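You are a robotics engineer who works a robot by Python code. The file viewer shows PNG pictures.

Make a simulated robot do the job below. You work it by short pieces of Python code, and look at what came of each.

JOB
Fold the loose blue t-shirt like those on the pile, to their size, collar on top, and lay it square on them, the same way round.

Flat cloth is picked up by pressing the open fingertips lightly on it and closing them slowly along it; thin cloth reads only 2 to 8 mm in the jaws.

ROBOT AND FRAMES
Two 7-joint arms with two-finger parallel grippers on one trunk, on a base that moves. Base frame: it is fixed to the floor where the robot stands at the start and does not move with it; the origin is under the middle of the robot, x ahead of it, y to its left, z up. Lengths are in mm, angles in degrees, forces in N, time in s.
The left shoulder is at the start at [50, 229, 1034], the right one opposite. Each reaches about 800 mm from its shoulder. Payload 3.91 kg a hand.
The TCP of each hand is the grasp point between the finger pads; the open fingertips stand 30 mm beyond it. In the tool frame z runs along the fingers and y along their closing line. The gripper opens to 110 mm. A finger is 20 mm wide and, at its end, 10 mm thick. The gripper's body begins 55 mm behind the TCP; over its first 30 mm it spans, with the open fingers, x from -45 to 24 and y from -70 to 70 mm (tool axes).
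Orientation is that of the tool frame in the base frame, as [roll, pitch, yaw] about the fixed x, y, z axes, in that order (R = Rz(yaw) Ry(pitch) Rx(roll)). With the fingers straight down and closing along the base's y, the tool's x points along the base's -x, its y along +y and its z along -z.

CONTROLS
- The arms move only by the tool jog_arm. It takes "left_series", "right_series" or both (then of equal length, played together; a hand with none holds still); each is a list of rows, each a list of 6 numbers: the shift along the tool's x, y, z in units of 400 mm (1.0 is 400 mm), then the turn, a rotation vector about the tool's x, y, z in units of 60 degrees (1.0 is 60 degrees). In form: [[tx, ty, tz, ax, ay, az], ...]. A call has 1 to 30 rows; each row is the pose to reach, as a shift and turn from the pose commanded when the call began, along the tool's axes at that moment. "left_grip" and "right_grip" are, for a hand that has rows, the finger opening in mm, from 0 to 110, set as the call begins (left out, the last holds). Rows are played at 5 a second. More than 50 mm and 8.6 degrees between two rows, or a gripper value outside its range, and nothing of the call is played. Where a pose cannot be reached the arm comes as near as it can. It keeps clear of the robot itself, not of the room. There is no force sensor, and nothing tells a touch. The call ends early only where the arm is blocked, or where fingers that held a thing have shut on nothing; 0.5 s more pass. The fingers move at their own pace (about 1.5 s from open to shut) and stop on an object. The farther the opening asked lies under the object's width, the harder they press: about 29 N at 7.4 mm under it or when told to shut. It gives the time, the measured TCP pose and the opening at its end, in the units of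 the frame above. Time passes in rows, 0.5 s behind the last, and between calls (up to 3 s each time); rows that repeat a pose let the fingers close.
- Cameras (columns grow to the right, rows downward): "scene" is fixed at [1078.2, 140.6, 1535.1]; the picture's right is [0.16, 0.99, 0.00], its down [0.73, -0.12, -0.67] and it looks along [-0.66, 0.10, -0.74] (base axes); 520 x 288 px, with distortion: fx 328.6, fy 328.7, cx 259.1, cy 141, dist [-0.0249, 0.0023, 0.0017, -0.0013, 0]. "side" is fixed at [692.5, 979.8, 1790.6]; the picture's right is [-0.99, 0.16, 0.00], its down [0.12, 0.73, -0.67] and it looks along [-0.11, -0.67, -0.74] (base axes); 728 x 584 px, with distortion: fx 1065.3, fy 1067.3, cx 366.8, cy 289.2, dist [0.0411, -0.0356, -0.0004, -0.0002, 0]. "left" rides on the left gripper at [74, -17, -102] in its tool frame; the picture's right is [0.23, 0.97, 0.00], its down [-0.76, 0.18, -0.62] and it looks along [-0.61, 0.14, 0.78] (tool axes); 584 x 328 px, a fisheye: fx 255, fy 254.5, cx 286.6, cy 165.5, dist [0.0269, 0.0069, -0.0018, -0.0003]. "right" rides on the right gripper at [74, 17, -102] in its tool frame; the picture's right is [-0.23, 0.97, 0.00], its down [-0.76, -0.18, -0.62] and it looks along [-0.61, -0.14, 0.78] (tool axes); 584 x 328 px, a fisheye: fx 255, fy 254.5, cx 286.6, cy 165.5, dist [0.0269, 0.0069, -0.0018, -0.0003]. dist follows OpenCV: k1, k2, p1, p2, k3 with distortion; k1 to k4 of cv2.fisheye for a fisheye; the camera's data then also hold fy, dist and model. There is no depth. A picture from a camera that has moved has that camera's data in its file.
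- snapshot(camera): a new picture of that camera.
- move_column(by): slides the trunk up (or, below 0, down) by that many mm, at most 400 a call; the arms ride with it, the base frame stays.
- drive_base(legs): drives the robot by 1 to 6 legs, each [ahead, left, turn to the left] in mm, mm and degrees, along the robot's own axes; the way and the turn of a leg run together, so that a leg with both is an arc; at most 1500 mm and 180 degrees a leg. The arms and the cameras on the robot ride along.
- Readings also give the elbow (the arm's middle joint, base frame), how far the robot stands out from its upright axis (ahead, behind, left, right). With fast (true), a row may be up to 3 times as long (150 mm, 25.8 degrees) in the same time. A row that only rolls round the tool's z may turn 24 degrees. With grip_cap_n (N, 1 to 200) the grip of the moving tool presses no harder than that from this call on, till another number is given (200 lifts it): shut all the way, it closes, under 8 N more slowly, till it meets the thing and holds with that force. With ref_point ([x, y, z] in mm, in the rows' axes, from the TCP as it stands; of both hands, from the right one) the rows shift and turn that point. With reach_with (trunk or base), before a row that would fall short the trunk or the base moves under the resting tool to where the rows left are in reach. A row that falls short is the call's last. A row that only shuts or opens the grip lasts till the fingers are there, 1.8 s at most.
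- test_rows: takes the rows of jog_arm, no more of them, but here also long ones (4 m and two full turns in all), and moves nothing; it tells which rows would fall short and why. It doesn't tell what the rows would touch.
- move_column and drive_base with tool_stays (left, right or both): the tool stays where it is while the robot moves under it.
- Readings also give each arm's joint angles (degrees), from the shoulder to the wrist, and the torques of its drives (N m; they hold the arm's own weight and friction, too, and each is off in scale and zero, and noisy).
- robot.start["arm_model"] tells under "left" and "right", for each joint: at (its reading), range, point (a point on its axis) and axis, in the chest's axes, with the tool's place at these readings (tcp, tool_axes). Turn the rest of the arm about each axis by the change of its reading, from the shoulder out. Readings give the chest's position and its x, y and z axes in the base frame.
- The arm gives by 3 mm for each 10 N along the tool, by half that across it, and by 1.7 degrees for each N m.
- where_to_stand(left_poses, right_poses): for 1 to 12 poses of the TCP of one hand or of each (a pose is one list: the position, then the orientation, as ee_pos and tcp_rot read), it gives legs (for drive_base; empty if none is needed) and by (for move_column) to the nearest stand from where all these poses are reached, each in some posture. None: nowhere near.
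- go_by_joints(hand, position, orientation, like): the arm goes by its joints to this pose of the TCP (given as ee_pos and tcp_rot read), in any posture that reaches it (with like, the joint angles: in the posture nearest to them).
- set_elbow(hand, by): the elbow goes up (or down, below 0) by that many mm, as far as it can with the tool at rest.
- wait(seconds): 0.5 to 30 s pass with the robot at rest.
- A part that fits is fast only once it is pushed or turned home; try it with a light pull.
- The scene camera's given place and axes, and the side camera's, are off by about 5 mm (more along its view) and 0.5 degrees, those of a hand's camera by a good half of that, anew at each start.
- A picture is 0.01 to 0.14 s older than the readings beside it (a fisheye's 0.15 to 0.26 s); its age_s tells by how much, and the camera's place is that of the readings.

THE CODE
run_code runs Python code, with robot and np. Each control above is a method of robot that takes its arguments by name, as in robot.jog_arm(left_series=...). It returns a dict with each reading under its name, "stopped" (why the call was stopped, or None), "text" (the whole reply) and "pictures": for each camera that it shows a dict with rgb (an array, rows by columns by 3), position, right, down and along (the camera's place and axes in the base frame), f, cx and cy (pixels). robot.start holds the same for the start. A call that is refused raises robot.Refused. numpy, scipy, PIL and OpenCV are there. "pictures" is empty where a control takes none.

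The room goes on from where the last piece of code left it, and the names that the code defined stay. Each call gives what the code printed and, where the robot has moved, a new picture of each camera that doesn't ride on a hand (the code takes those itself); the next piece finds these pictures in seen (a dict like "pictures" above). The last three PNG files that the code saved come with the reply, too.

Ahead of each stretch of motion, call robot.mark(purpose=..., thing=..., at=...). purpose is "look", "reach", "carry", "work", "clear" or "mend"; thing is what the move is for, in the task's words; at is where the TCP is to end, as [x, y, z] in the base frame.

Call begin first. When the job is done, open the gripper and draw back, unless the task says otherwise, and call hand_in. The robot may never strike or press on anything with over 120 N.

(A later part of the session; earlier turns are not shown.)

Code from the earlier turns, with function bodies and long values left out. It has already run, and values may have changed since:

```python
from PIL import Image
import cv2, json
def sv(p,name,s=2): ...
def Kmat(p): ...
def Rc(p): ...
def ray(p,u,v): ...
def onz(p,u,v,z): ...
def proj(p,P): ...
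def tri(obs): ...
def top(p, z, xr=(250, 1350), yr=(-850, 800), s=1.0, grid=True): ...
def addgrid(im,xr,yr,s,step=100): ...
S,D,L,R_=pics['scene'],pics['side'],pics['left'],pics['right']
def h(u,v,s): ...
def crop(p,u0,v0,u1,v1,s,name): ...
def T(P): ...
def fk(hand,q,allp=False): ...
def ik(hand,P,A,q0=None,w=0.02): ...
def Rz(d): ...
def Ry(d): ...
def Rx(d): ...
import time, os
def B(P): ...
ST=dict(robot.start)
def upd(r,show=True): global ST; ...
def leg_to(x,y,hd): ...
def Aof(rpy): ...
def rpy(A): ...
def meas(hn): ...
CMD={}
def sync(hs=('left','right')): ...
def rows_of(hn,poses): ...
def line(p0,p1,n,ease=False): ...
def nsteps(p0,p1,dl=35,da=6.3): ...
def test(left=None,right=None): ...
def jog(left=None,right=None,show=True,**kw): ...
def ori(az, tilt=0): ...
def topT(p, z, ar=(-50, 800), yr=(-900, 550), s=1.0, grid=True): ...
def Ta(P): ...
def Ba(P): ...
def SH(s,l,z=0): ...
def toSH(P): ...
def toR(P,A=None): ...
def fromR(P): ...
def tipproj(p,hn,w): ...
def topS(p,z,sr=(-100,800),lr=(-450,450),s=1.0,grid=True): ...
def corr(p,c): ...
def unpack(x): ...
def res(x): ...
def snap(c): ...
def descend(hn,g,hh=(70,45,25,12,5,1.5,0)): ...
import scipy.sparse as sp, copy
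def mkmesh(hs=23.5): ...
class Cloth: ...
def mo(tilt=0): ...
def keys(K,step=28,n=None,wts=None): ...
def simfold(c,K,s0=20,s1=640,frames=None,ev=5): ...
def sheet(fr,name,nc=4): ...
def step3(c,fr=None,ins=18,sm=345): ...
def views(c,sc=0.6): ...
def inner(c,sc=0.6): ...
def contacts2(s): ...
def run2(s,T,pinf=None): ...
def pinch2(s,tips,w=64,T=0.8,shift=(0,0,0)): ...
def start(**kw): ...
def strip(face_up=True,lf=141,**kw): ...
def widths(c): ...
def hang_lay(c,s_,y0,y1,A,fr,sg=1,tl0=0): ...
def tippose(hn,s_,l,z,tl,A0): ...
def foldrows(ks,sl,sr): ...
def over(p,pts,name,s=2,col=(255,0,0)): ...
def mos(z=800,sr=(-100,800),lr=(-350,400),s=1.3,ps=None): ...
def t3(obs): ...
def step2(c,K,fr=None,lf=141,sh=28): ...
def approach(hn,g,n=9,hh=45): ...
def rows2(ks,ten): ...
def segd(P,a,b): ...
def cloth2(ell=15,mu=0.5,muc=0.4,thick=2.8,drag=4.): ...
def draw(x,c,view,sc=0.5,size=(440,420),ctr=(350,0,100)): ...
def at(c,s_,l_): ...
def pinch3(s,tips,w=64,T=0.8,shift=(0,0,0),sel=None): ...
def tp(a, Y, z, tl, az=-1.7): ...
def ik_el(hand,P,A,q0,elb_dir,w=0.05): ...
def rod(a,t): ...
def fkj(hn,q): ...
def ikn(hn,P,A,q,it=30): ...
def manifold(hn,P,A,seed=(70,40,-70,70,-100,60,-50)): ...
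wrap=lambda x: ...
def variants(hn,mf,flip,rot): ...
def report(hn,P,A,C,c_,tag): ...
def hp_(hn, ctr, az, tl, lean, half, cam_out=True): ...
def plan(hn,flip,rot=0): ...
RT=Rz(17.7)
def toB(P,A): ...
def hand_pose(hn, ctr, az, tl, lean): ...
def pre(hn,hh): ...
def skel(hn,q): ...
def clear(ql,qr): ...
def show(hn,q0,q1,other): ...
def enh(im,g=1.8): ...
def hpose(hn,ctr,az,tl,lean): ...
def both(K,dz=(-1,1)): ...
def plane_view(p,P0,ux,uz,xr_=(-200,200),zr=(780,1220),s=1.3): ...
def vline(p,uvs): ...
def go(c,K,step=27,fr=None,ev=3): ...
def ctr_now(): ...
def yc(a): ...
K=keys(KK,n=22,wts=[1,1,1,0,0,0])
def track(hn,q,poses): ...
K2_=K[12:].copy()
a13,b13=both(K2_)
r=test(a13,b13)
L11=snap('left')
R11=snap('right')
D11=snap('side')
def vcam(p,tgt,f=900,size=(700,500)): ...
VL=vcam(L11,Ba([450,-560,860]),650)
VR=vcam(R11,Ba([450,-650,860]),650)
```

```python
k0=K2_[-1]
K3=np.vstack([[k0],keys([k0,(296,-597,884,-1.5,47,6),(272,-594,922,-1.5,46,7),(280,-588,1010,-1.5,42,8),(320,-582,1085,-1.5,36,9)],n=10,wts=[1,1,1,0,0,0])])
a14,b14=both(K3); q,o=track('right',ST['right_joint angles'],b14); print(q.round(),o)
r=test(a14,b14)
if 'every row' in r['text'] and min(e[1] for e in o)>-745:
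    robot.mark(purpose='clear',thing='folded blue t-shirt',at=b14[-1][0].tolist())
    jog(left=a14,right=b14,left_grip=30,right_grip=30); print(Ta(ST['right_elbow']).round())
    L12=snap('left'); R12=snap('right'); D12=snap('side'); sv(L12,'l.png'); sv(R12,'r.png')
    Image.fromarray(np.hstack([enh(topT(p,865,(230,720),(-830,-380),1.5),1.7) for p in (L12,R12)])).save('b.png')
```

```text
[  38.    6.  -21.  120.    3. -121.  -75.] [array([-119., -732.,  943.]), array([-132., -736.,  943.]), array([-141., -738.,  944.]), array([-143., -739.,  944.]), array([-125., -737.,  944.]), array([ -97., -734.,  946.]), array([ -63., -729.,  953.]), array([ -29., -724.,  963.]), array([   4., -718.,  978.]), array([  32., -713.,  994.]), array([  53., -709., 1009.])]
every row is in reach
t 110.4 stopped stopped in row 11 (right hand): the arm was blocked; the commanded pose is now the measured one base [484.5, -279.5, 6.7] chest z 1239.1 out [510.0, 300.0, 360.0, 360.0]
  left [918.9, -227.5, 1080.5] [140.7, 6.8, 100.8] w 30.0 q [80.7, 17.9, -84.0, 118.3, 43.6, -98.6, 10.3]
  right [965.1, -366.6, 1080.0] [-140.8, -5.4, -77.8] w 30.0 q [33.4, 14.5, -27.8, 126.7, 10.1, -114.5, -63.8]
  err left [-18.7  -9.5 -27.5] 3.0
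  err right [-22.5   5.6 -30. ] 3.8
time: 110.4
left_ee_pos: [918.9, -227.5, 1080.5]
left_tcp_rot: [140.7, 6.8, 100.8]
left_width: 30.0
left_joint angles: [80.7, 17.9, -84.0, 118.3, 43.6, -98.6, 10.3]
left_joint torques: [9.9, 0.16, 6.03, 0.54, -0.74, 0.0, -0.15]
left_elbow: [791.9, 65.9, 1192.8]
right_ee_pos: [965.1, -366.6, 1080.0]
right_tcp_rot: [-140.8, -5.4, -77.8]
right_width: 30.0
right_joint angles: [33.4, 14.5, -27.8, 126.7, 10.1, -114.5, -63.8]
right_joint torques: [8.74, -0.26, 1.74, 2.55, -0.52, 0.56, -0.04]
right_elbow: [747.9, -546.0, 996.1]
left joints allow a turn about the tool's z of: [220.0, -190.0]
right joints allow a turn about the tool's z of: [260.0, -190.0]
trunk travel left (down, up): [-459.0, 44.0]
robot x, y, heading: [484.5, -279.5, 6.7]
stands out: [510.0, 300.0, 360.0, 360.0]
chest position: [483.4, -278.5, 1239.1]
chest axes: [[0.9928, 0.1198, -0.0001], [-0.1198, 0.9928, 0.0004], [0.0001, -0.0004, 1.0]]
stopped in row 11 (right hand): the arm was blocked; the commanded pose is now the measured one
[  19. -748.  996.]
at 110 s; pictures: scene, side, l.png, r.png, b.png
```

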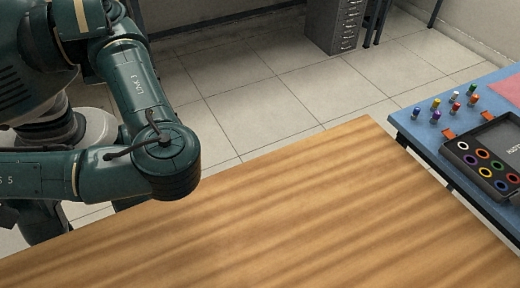

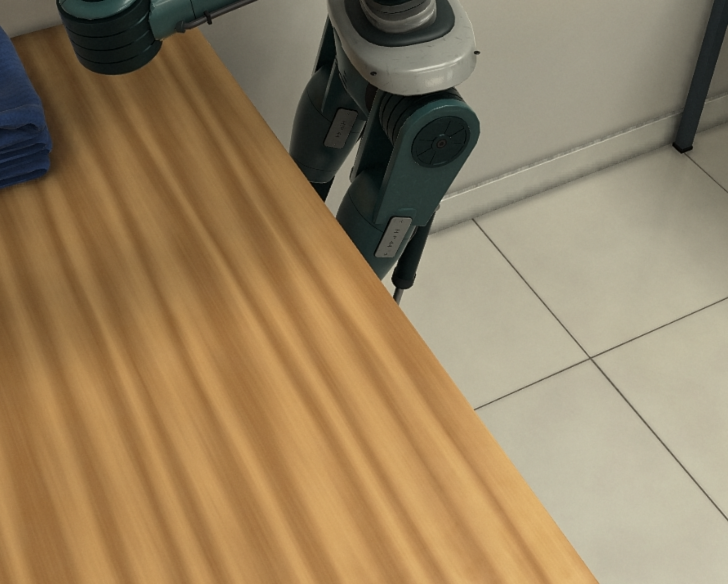

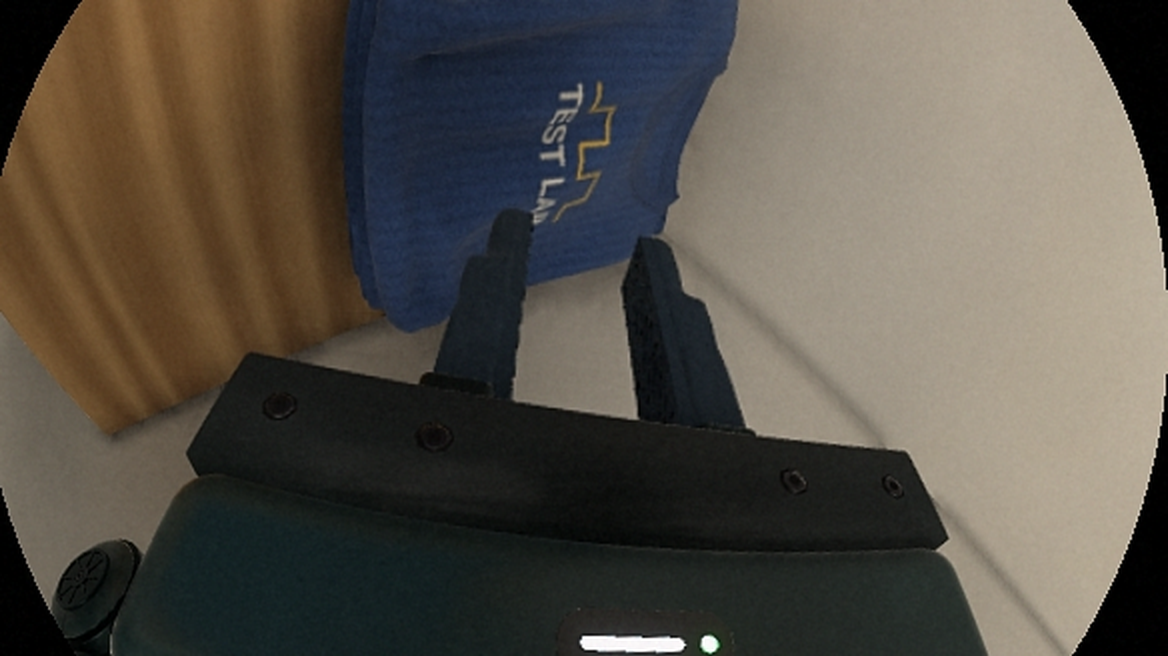

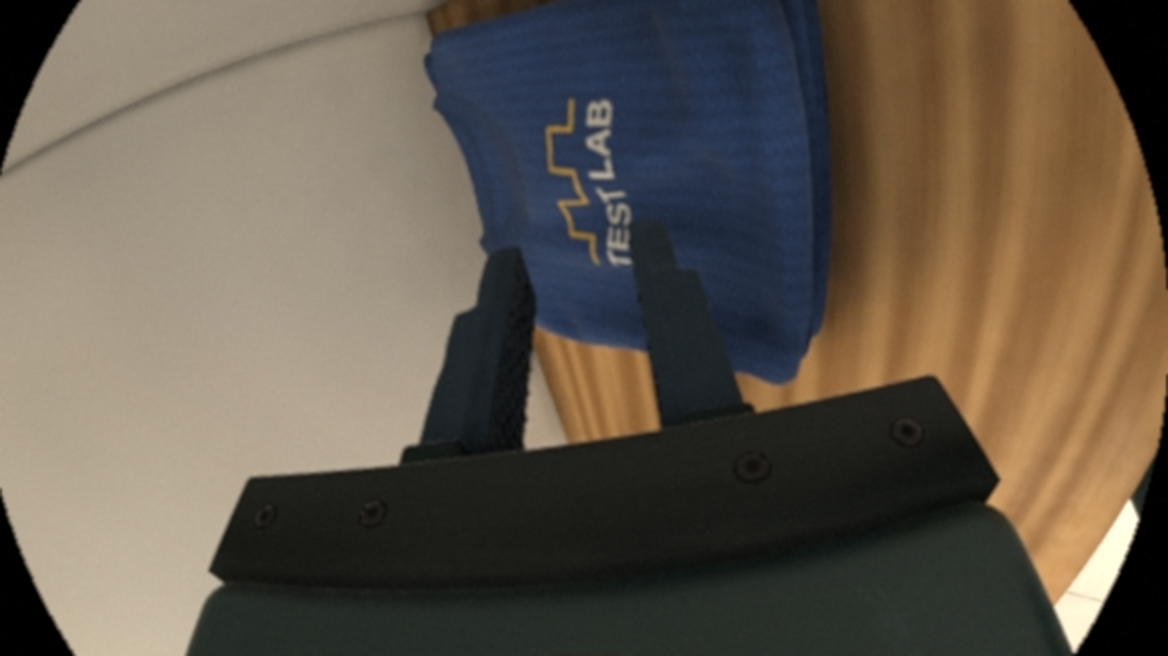

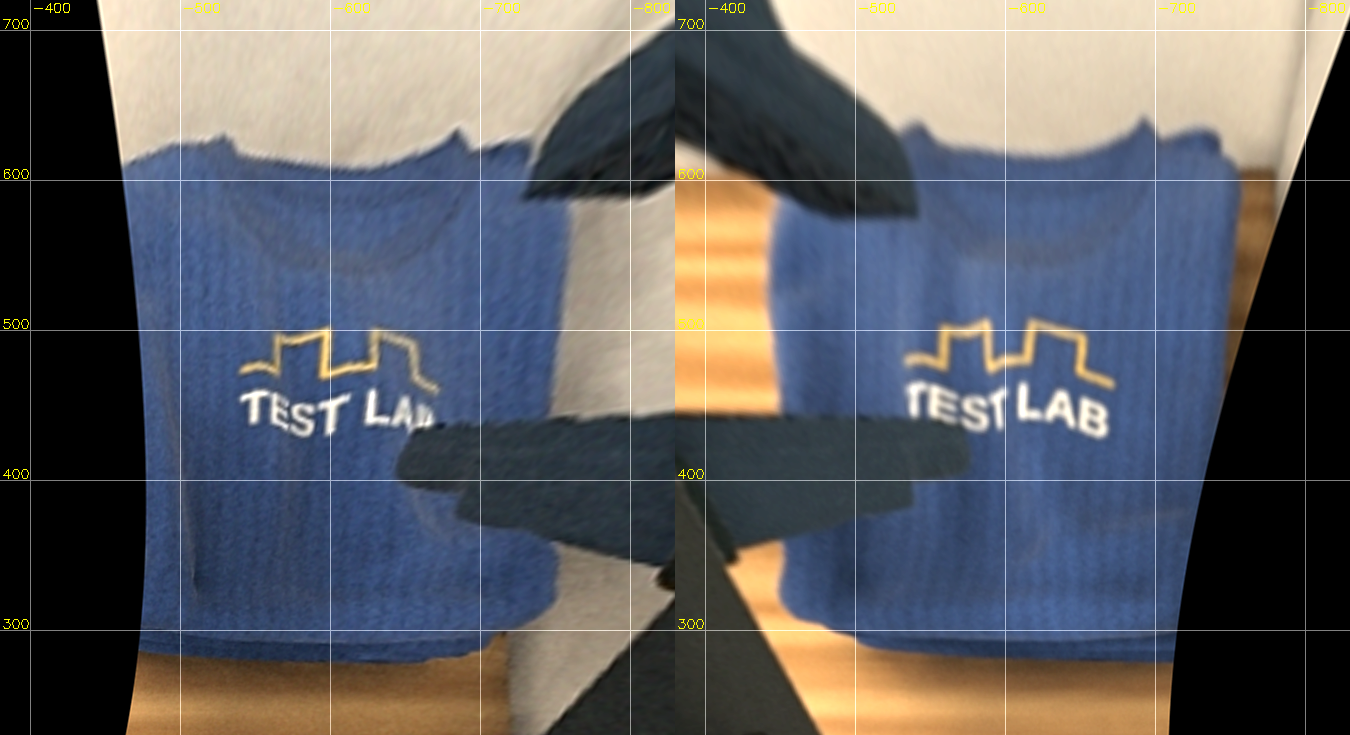

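```python
sync()
tb=Ba([-155,-323]); lg=leg_to(tb[0],tb[1],6.7); print(lg)
robot.mark(purpose='clear',thing='right arm, away from the wall',at=(meas('right')[0]+RT@[-5,90,0]).tolist())
r=upd(robot.drive_base(legs=[lg])); sync(); print(ST['right_joint torques'],Ta(ST['right_elbow']).round())
L13=snap('left'); R13=snap('right'); D13=snap('side'); sv(L13,'l.png'); sv(R13,'r.png')
print(Ta(L13['position']).round(),Ta(R13['position']).round())
Image.fromarray(np.hstack([enh(topT(p,862,(230,720),(-830,-380),1.5),1.7) for p in (L13,R13)])).save('b.png')
```

```text
[-21.785090932977898, 88.03353469711297, 0.0]
t 112.2 stopped None base [454.1, -193.0, 6.9] chest z 1239.5 out [510.0, 300.0, 360.0, 360.0]
  left [888.1, -142.6, 1080.4] [140.8, 6.9, 100.8] w 30.0 q [80.7, 17.9, -84.0, 118.3, 43.5, -98.6, 10.3]
  right [934.3, -282.1, 1080.5] [-140.8, -5.4, -77.8] w 30.0 q [33.4, 14.5, -27.8, 126.7, 10.1, -114.4, -63.8]
[8.62, -0.61, 2.06, 2.28, -0.51, 0.48, -0.06] [  17. -659.  997.]
[ 206. -317. 1139.] [ 200. -613. 1153.]
at 112 s; pictures: scene, side, l.png, r.png, b.png
```

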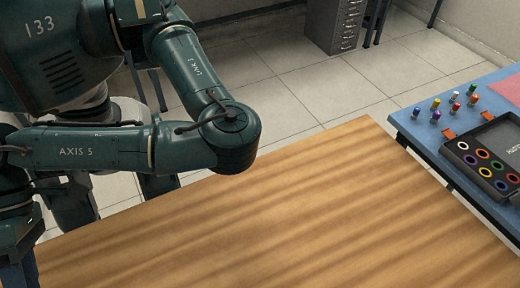

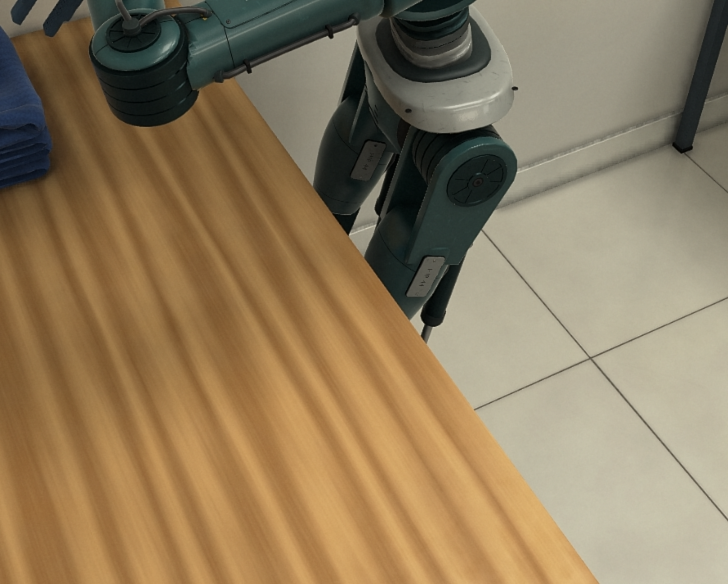

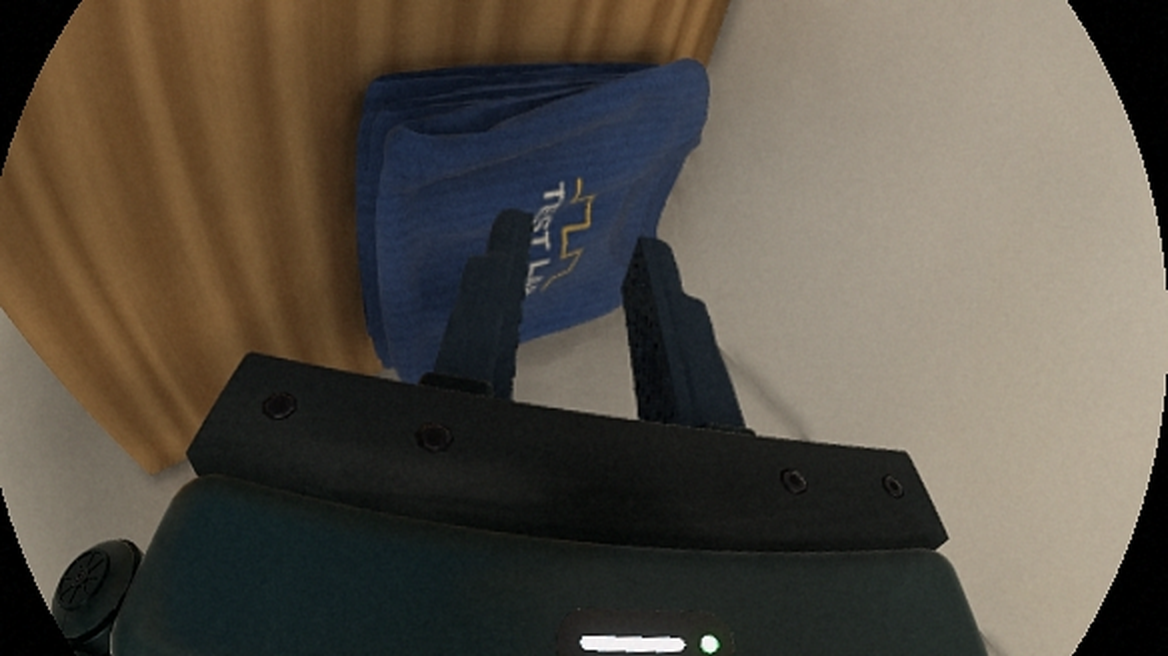

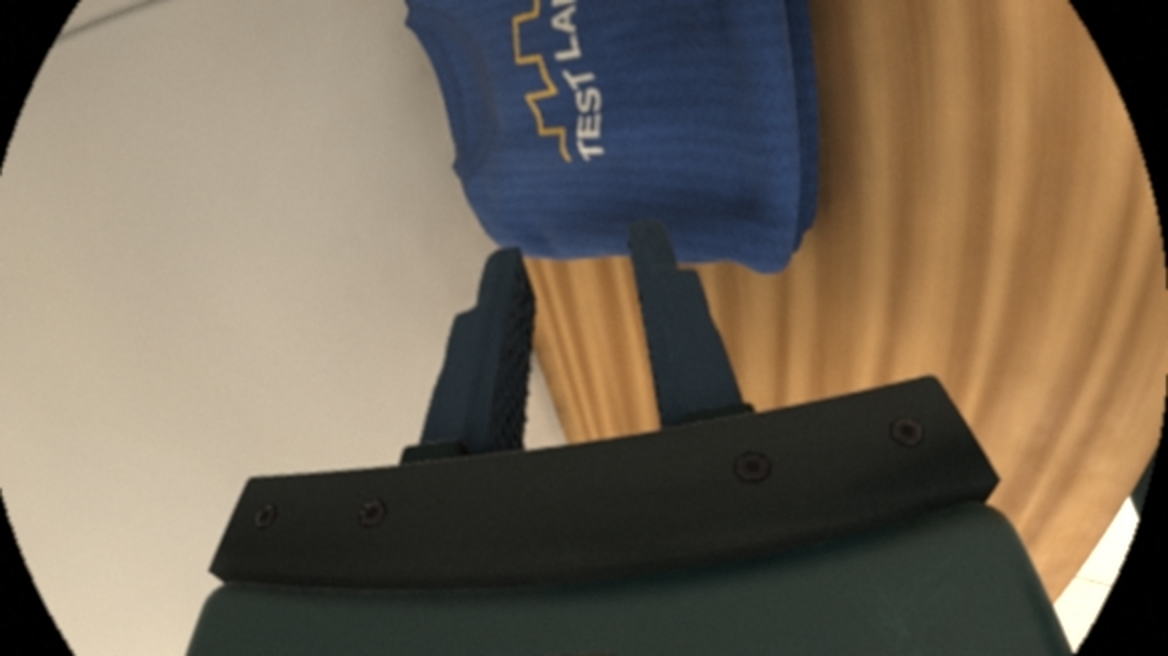

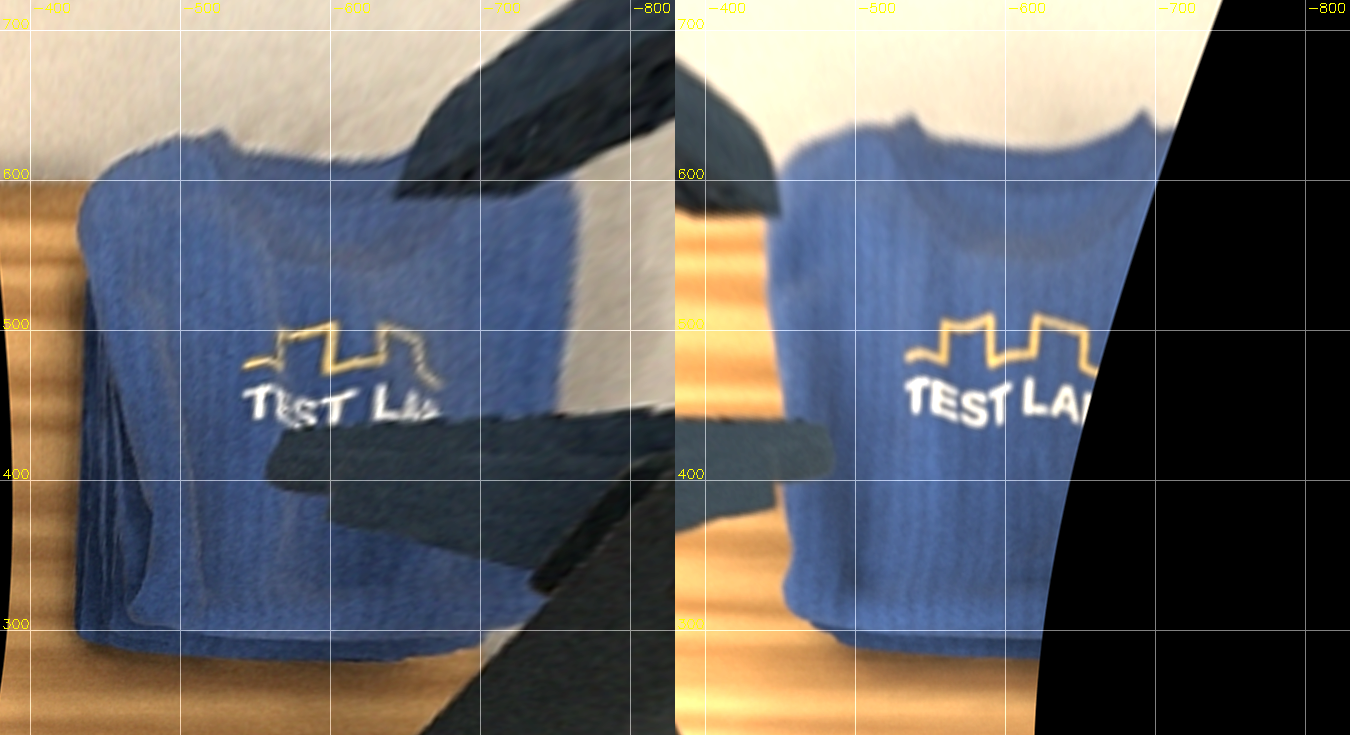

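```python
def folded(fl=30,fr_=10,**kw):
    c=Cloth(**kw); s_,l_=c.U.T; a=abs(l_); r=4.5; hlf=np.pi*r/2; u=np.clip((s_-350)/300,0,1.1)
    lf=141+np.where(l_>0,fl,fr_)*u
    ph=np.clip((a-(lf-hlf))/r,0,np.pi); y=np.minimum(a,lf-hlf)+r*np.sin(ph)-(a-lf-hlf).clip(0,None); d=r*(1-np.cos(ph))+np.where(l_<0,1,-1)*np.clip((a-lf-30)/60,0,1)*2.3
    R0=14; hm=np.pi*R0/2; p2=np.clip((340+hm-s_)/R0,0,np.pi); x=np.maximum(s_-340-hm,0)+np.maximum(340-hm-s_,0)-(R0-d)*np.sin(p2); z=R0+2+(R0-d)*np.cos(p2)
    c.x=np.c_[x,np.sign(l_)*y,z]; c.floor=lambda x:-np.clip(abs(x[:,1])-140,0,20)*2.2; c.run(1.2); return c
def push(c,path,T,srange,zr,mu=1.0):
    n=int(T/0.0032); ys=np.interp(np.linspace(0,len(path)-1,n+1),np.arange(len(path)),path)
    for i in range(n):
        k=np.where((c.x[:,1]>ys[i+1])&(c.x[:,0]>srange[0])&(c.x[:,0]<srange[1])&(c.x[:,2]>zr[0])&(c.x[:,2]<zr[1]))[0]
        tg=c.x[k].copy(); tg[:,1]=ys[i+1]; c.run(0.00321,(lambda t:(k,tg)) if len(k) else None)
t0=time.time(); cf_=folded(ell=18,thick=3.5,mu=0.6,muc=0.6); info=lambda c:(c.x[:,1].min().round(),c.x[:,1].max().round(),c.x[:,2].max().round(),at(c,678,0).round())
print('start',info(cf_)); fr=views(cf_,0.65)[::2]
for depth in (135,115):
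    c=copy.deepcopy(cf_); push(c,[175,depth,depth,175],1.8,(235,315),(-5,45)); c.run(0.8); print('pat to',depth,info(c)); fr+=views(c,0.65)[::2]
c=copy.deepcopy(cf_); P=at(c,630,135); sel=(c.U[:,0]>400)&(c.U[:,1]<168)
c.pinch([(P,mo())],w=44,sel=sel,shift=(0,-18,0))
c.move([[(P+np.array([0,y,z]),mo(tl)) for y,z,tl in keys([(-18,0,0),(-35,55,0),(-75,95,0),(-55,65,-5),(-12,10,-15)],18)]]); c.run(1.0); print('refold',info(c)); fr+=views(c,0.65)[::2]
sheet(fr,'a.png'); print(time.time()-t0)
```

```text
start (np.float64(-142.0), np.float64(159.0), np.float64(30.0), array([311.,  -2.,   5.]))
pat to 135 (np.float64(-145.0), np.float64(154.0), np.float64(30.0), array([310.,  -5.,   5.]))
pat to 115 (np.float64(-158.0), np.float64(142.0), np.float64(31.0), array([305., -21.,   7.]))
refold (np.float64(-149.0), np.float64(145.0), np.float64(31.0), array([306.,  -9.,   6.]))
24.817323923110962
at 112 s; pictures: a.png
```

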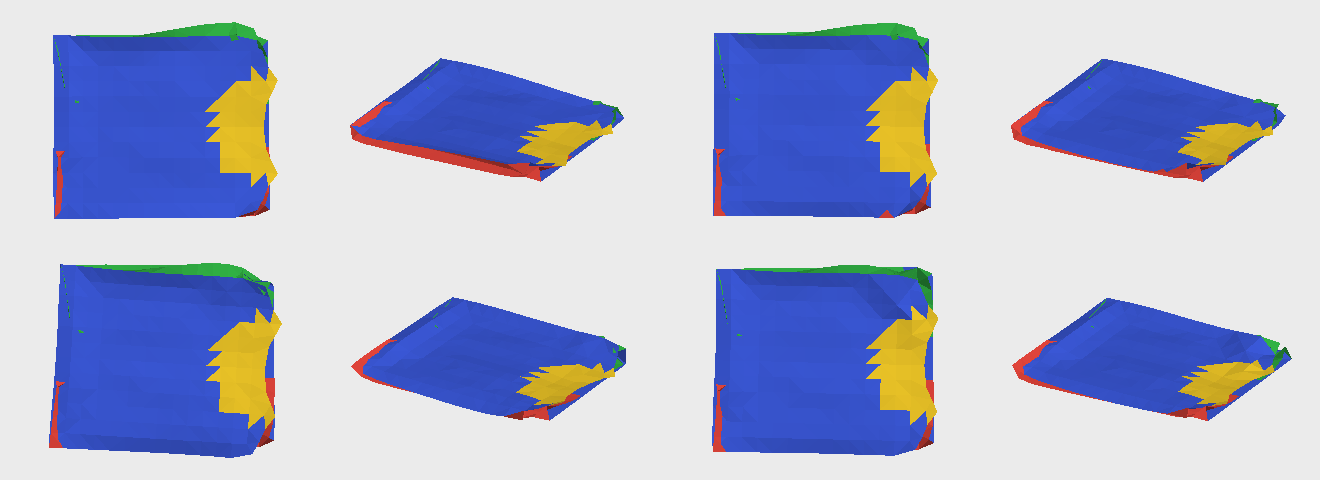

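```python
robot.mark(purpose='clear',thing='folded blue t-shirt on the pile',at=(meas('right')[0]-140*Rz(6.9)[:,0]).tolist())
jog(left=[CMD['left']],right=[CMD['right']],left_grip=110,right_grip=110)
upd(robot.drive_base(legs=[[-140,0,0]])); sync()
L14=snap('left'); R14=snap('right'); D14=snap('side')
Image.fromarray(np.hstack([enh(topT(p,862,(230,720),(-830,-380),1.5),1.6) for p in (L14,R14)])).save('b.png')
Image.fromarray(np.hstack([vcam(p,Ba([460,-600,850]),900)['rgb'] for p in (L14,R14)])).save('a.png')
a=Image.fromarray(D['rgb'][:220,:120]).resize((480,880),Image.BICUBIC); b=Image.fromarray(D14['rgb'][:220,:120]).resize((480,880),Image.BICUBIC)
Image.fromarray(enh(np.hstack([np.array(a),np.array(b)]),1.4)).save('c.png')
```

```text
t 114.2 stopped None base [454.0, -192.7, 6.9] chest z 1239.5 out [540.0, 300.0, 360.0, 360.0]
  left [888.3, -144.0, 1079.7] [140.7, 6.9, 100.7] w 109.9 q [80.6, 17.7, -84.1, 118.2, 43.4, -98.6, 10.4]
  right [934.2, -282.1, 1080.4] [-140.8, -5.4, -77.8] w 109.9 q [33.4, 14.5, -27.8, 126.7, 10.1, -114.4, -63.7]
  err left [ 0.2 -1.4 -0.7] 0.1
  err right [-0.1  0.  -0.1] 0.0
t 115.8 stopped None base [318.8, -208.7, 7.0] chest z 1239.1 out [540.0, 300.0, 360.0, 360.0]
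  left [750.0, -160.4, 1080.0] [140.7, 6.9, 100.8] w 109.9 q [80.6, 17.7, -84.1, 118.2, 43.4, -98.6, 10.4]
  right [796.3, -298.6, 1080.5] [-140.8, -5.4, -77.7] w 109.9 q [33.4, 14.6, -27.8, 126.7, 10.1, -114.4, -63.7]
at 116 s; pictures: scene, side, b.png, a.png, c.png
```

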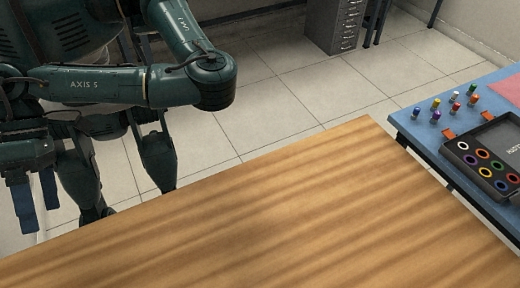

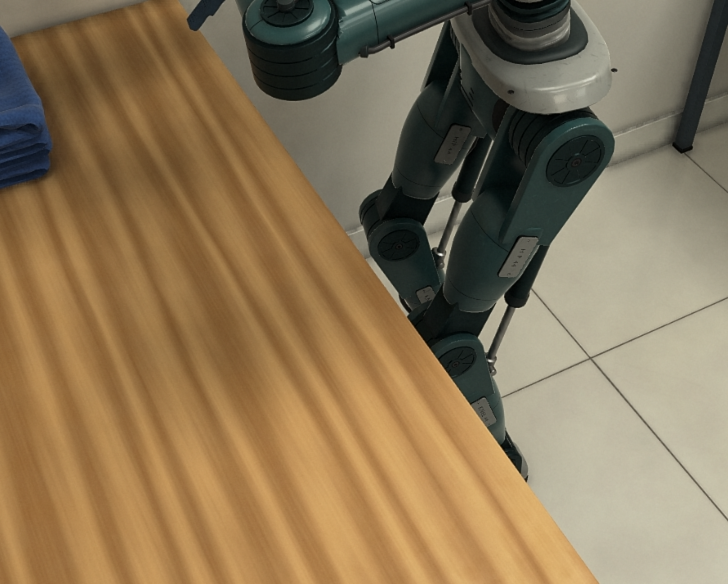

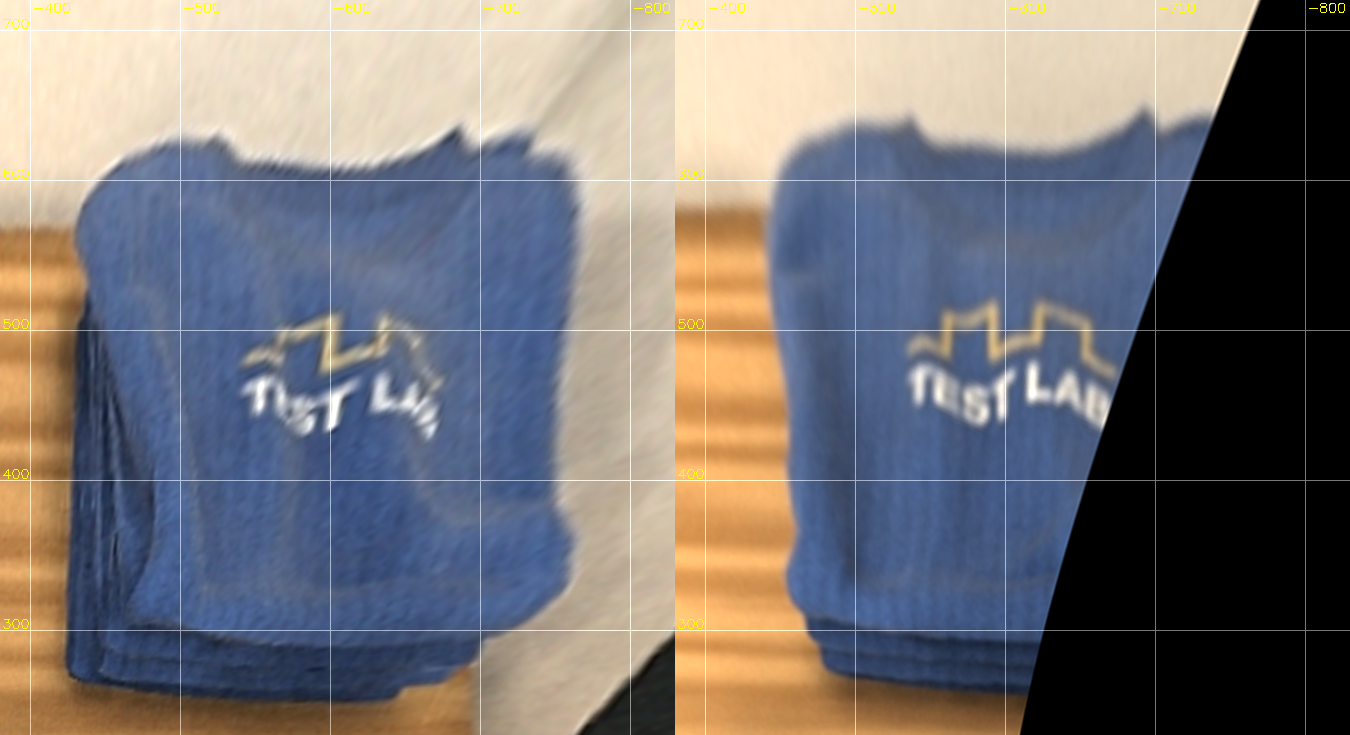

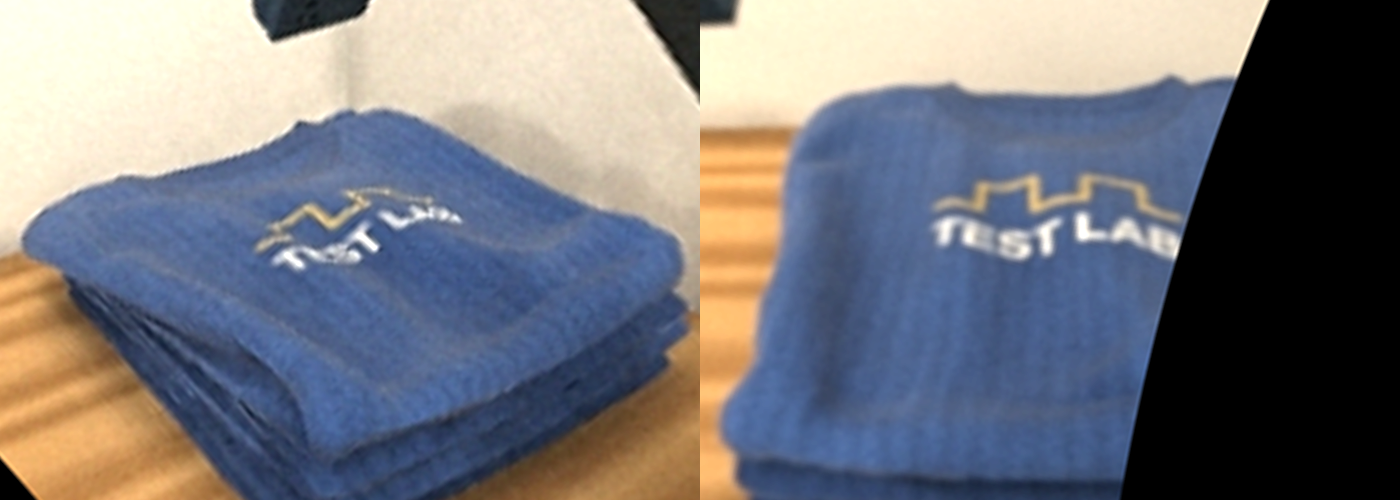

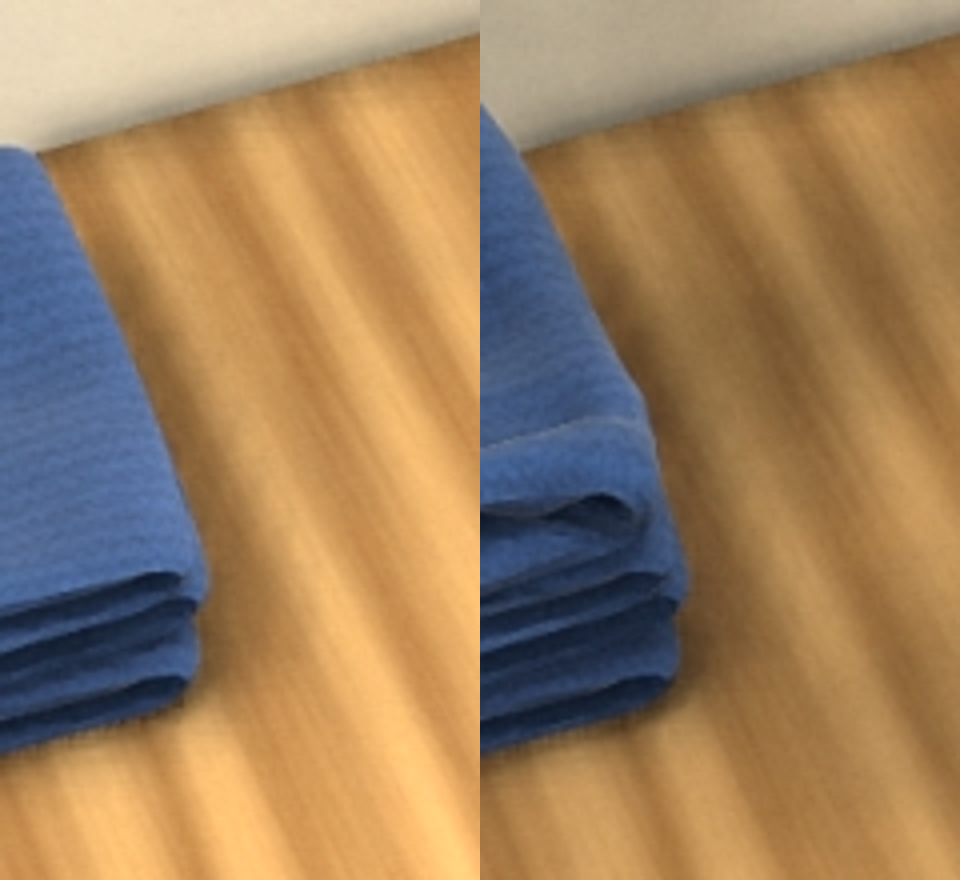

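Request:
hand_in()

```text
Handed in.
```

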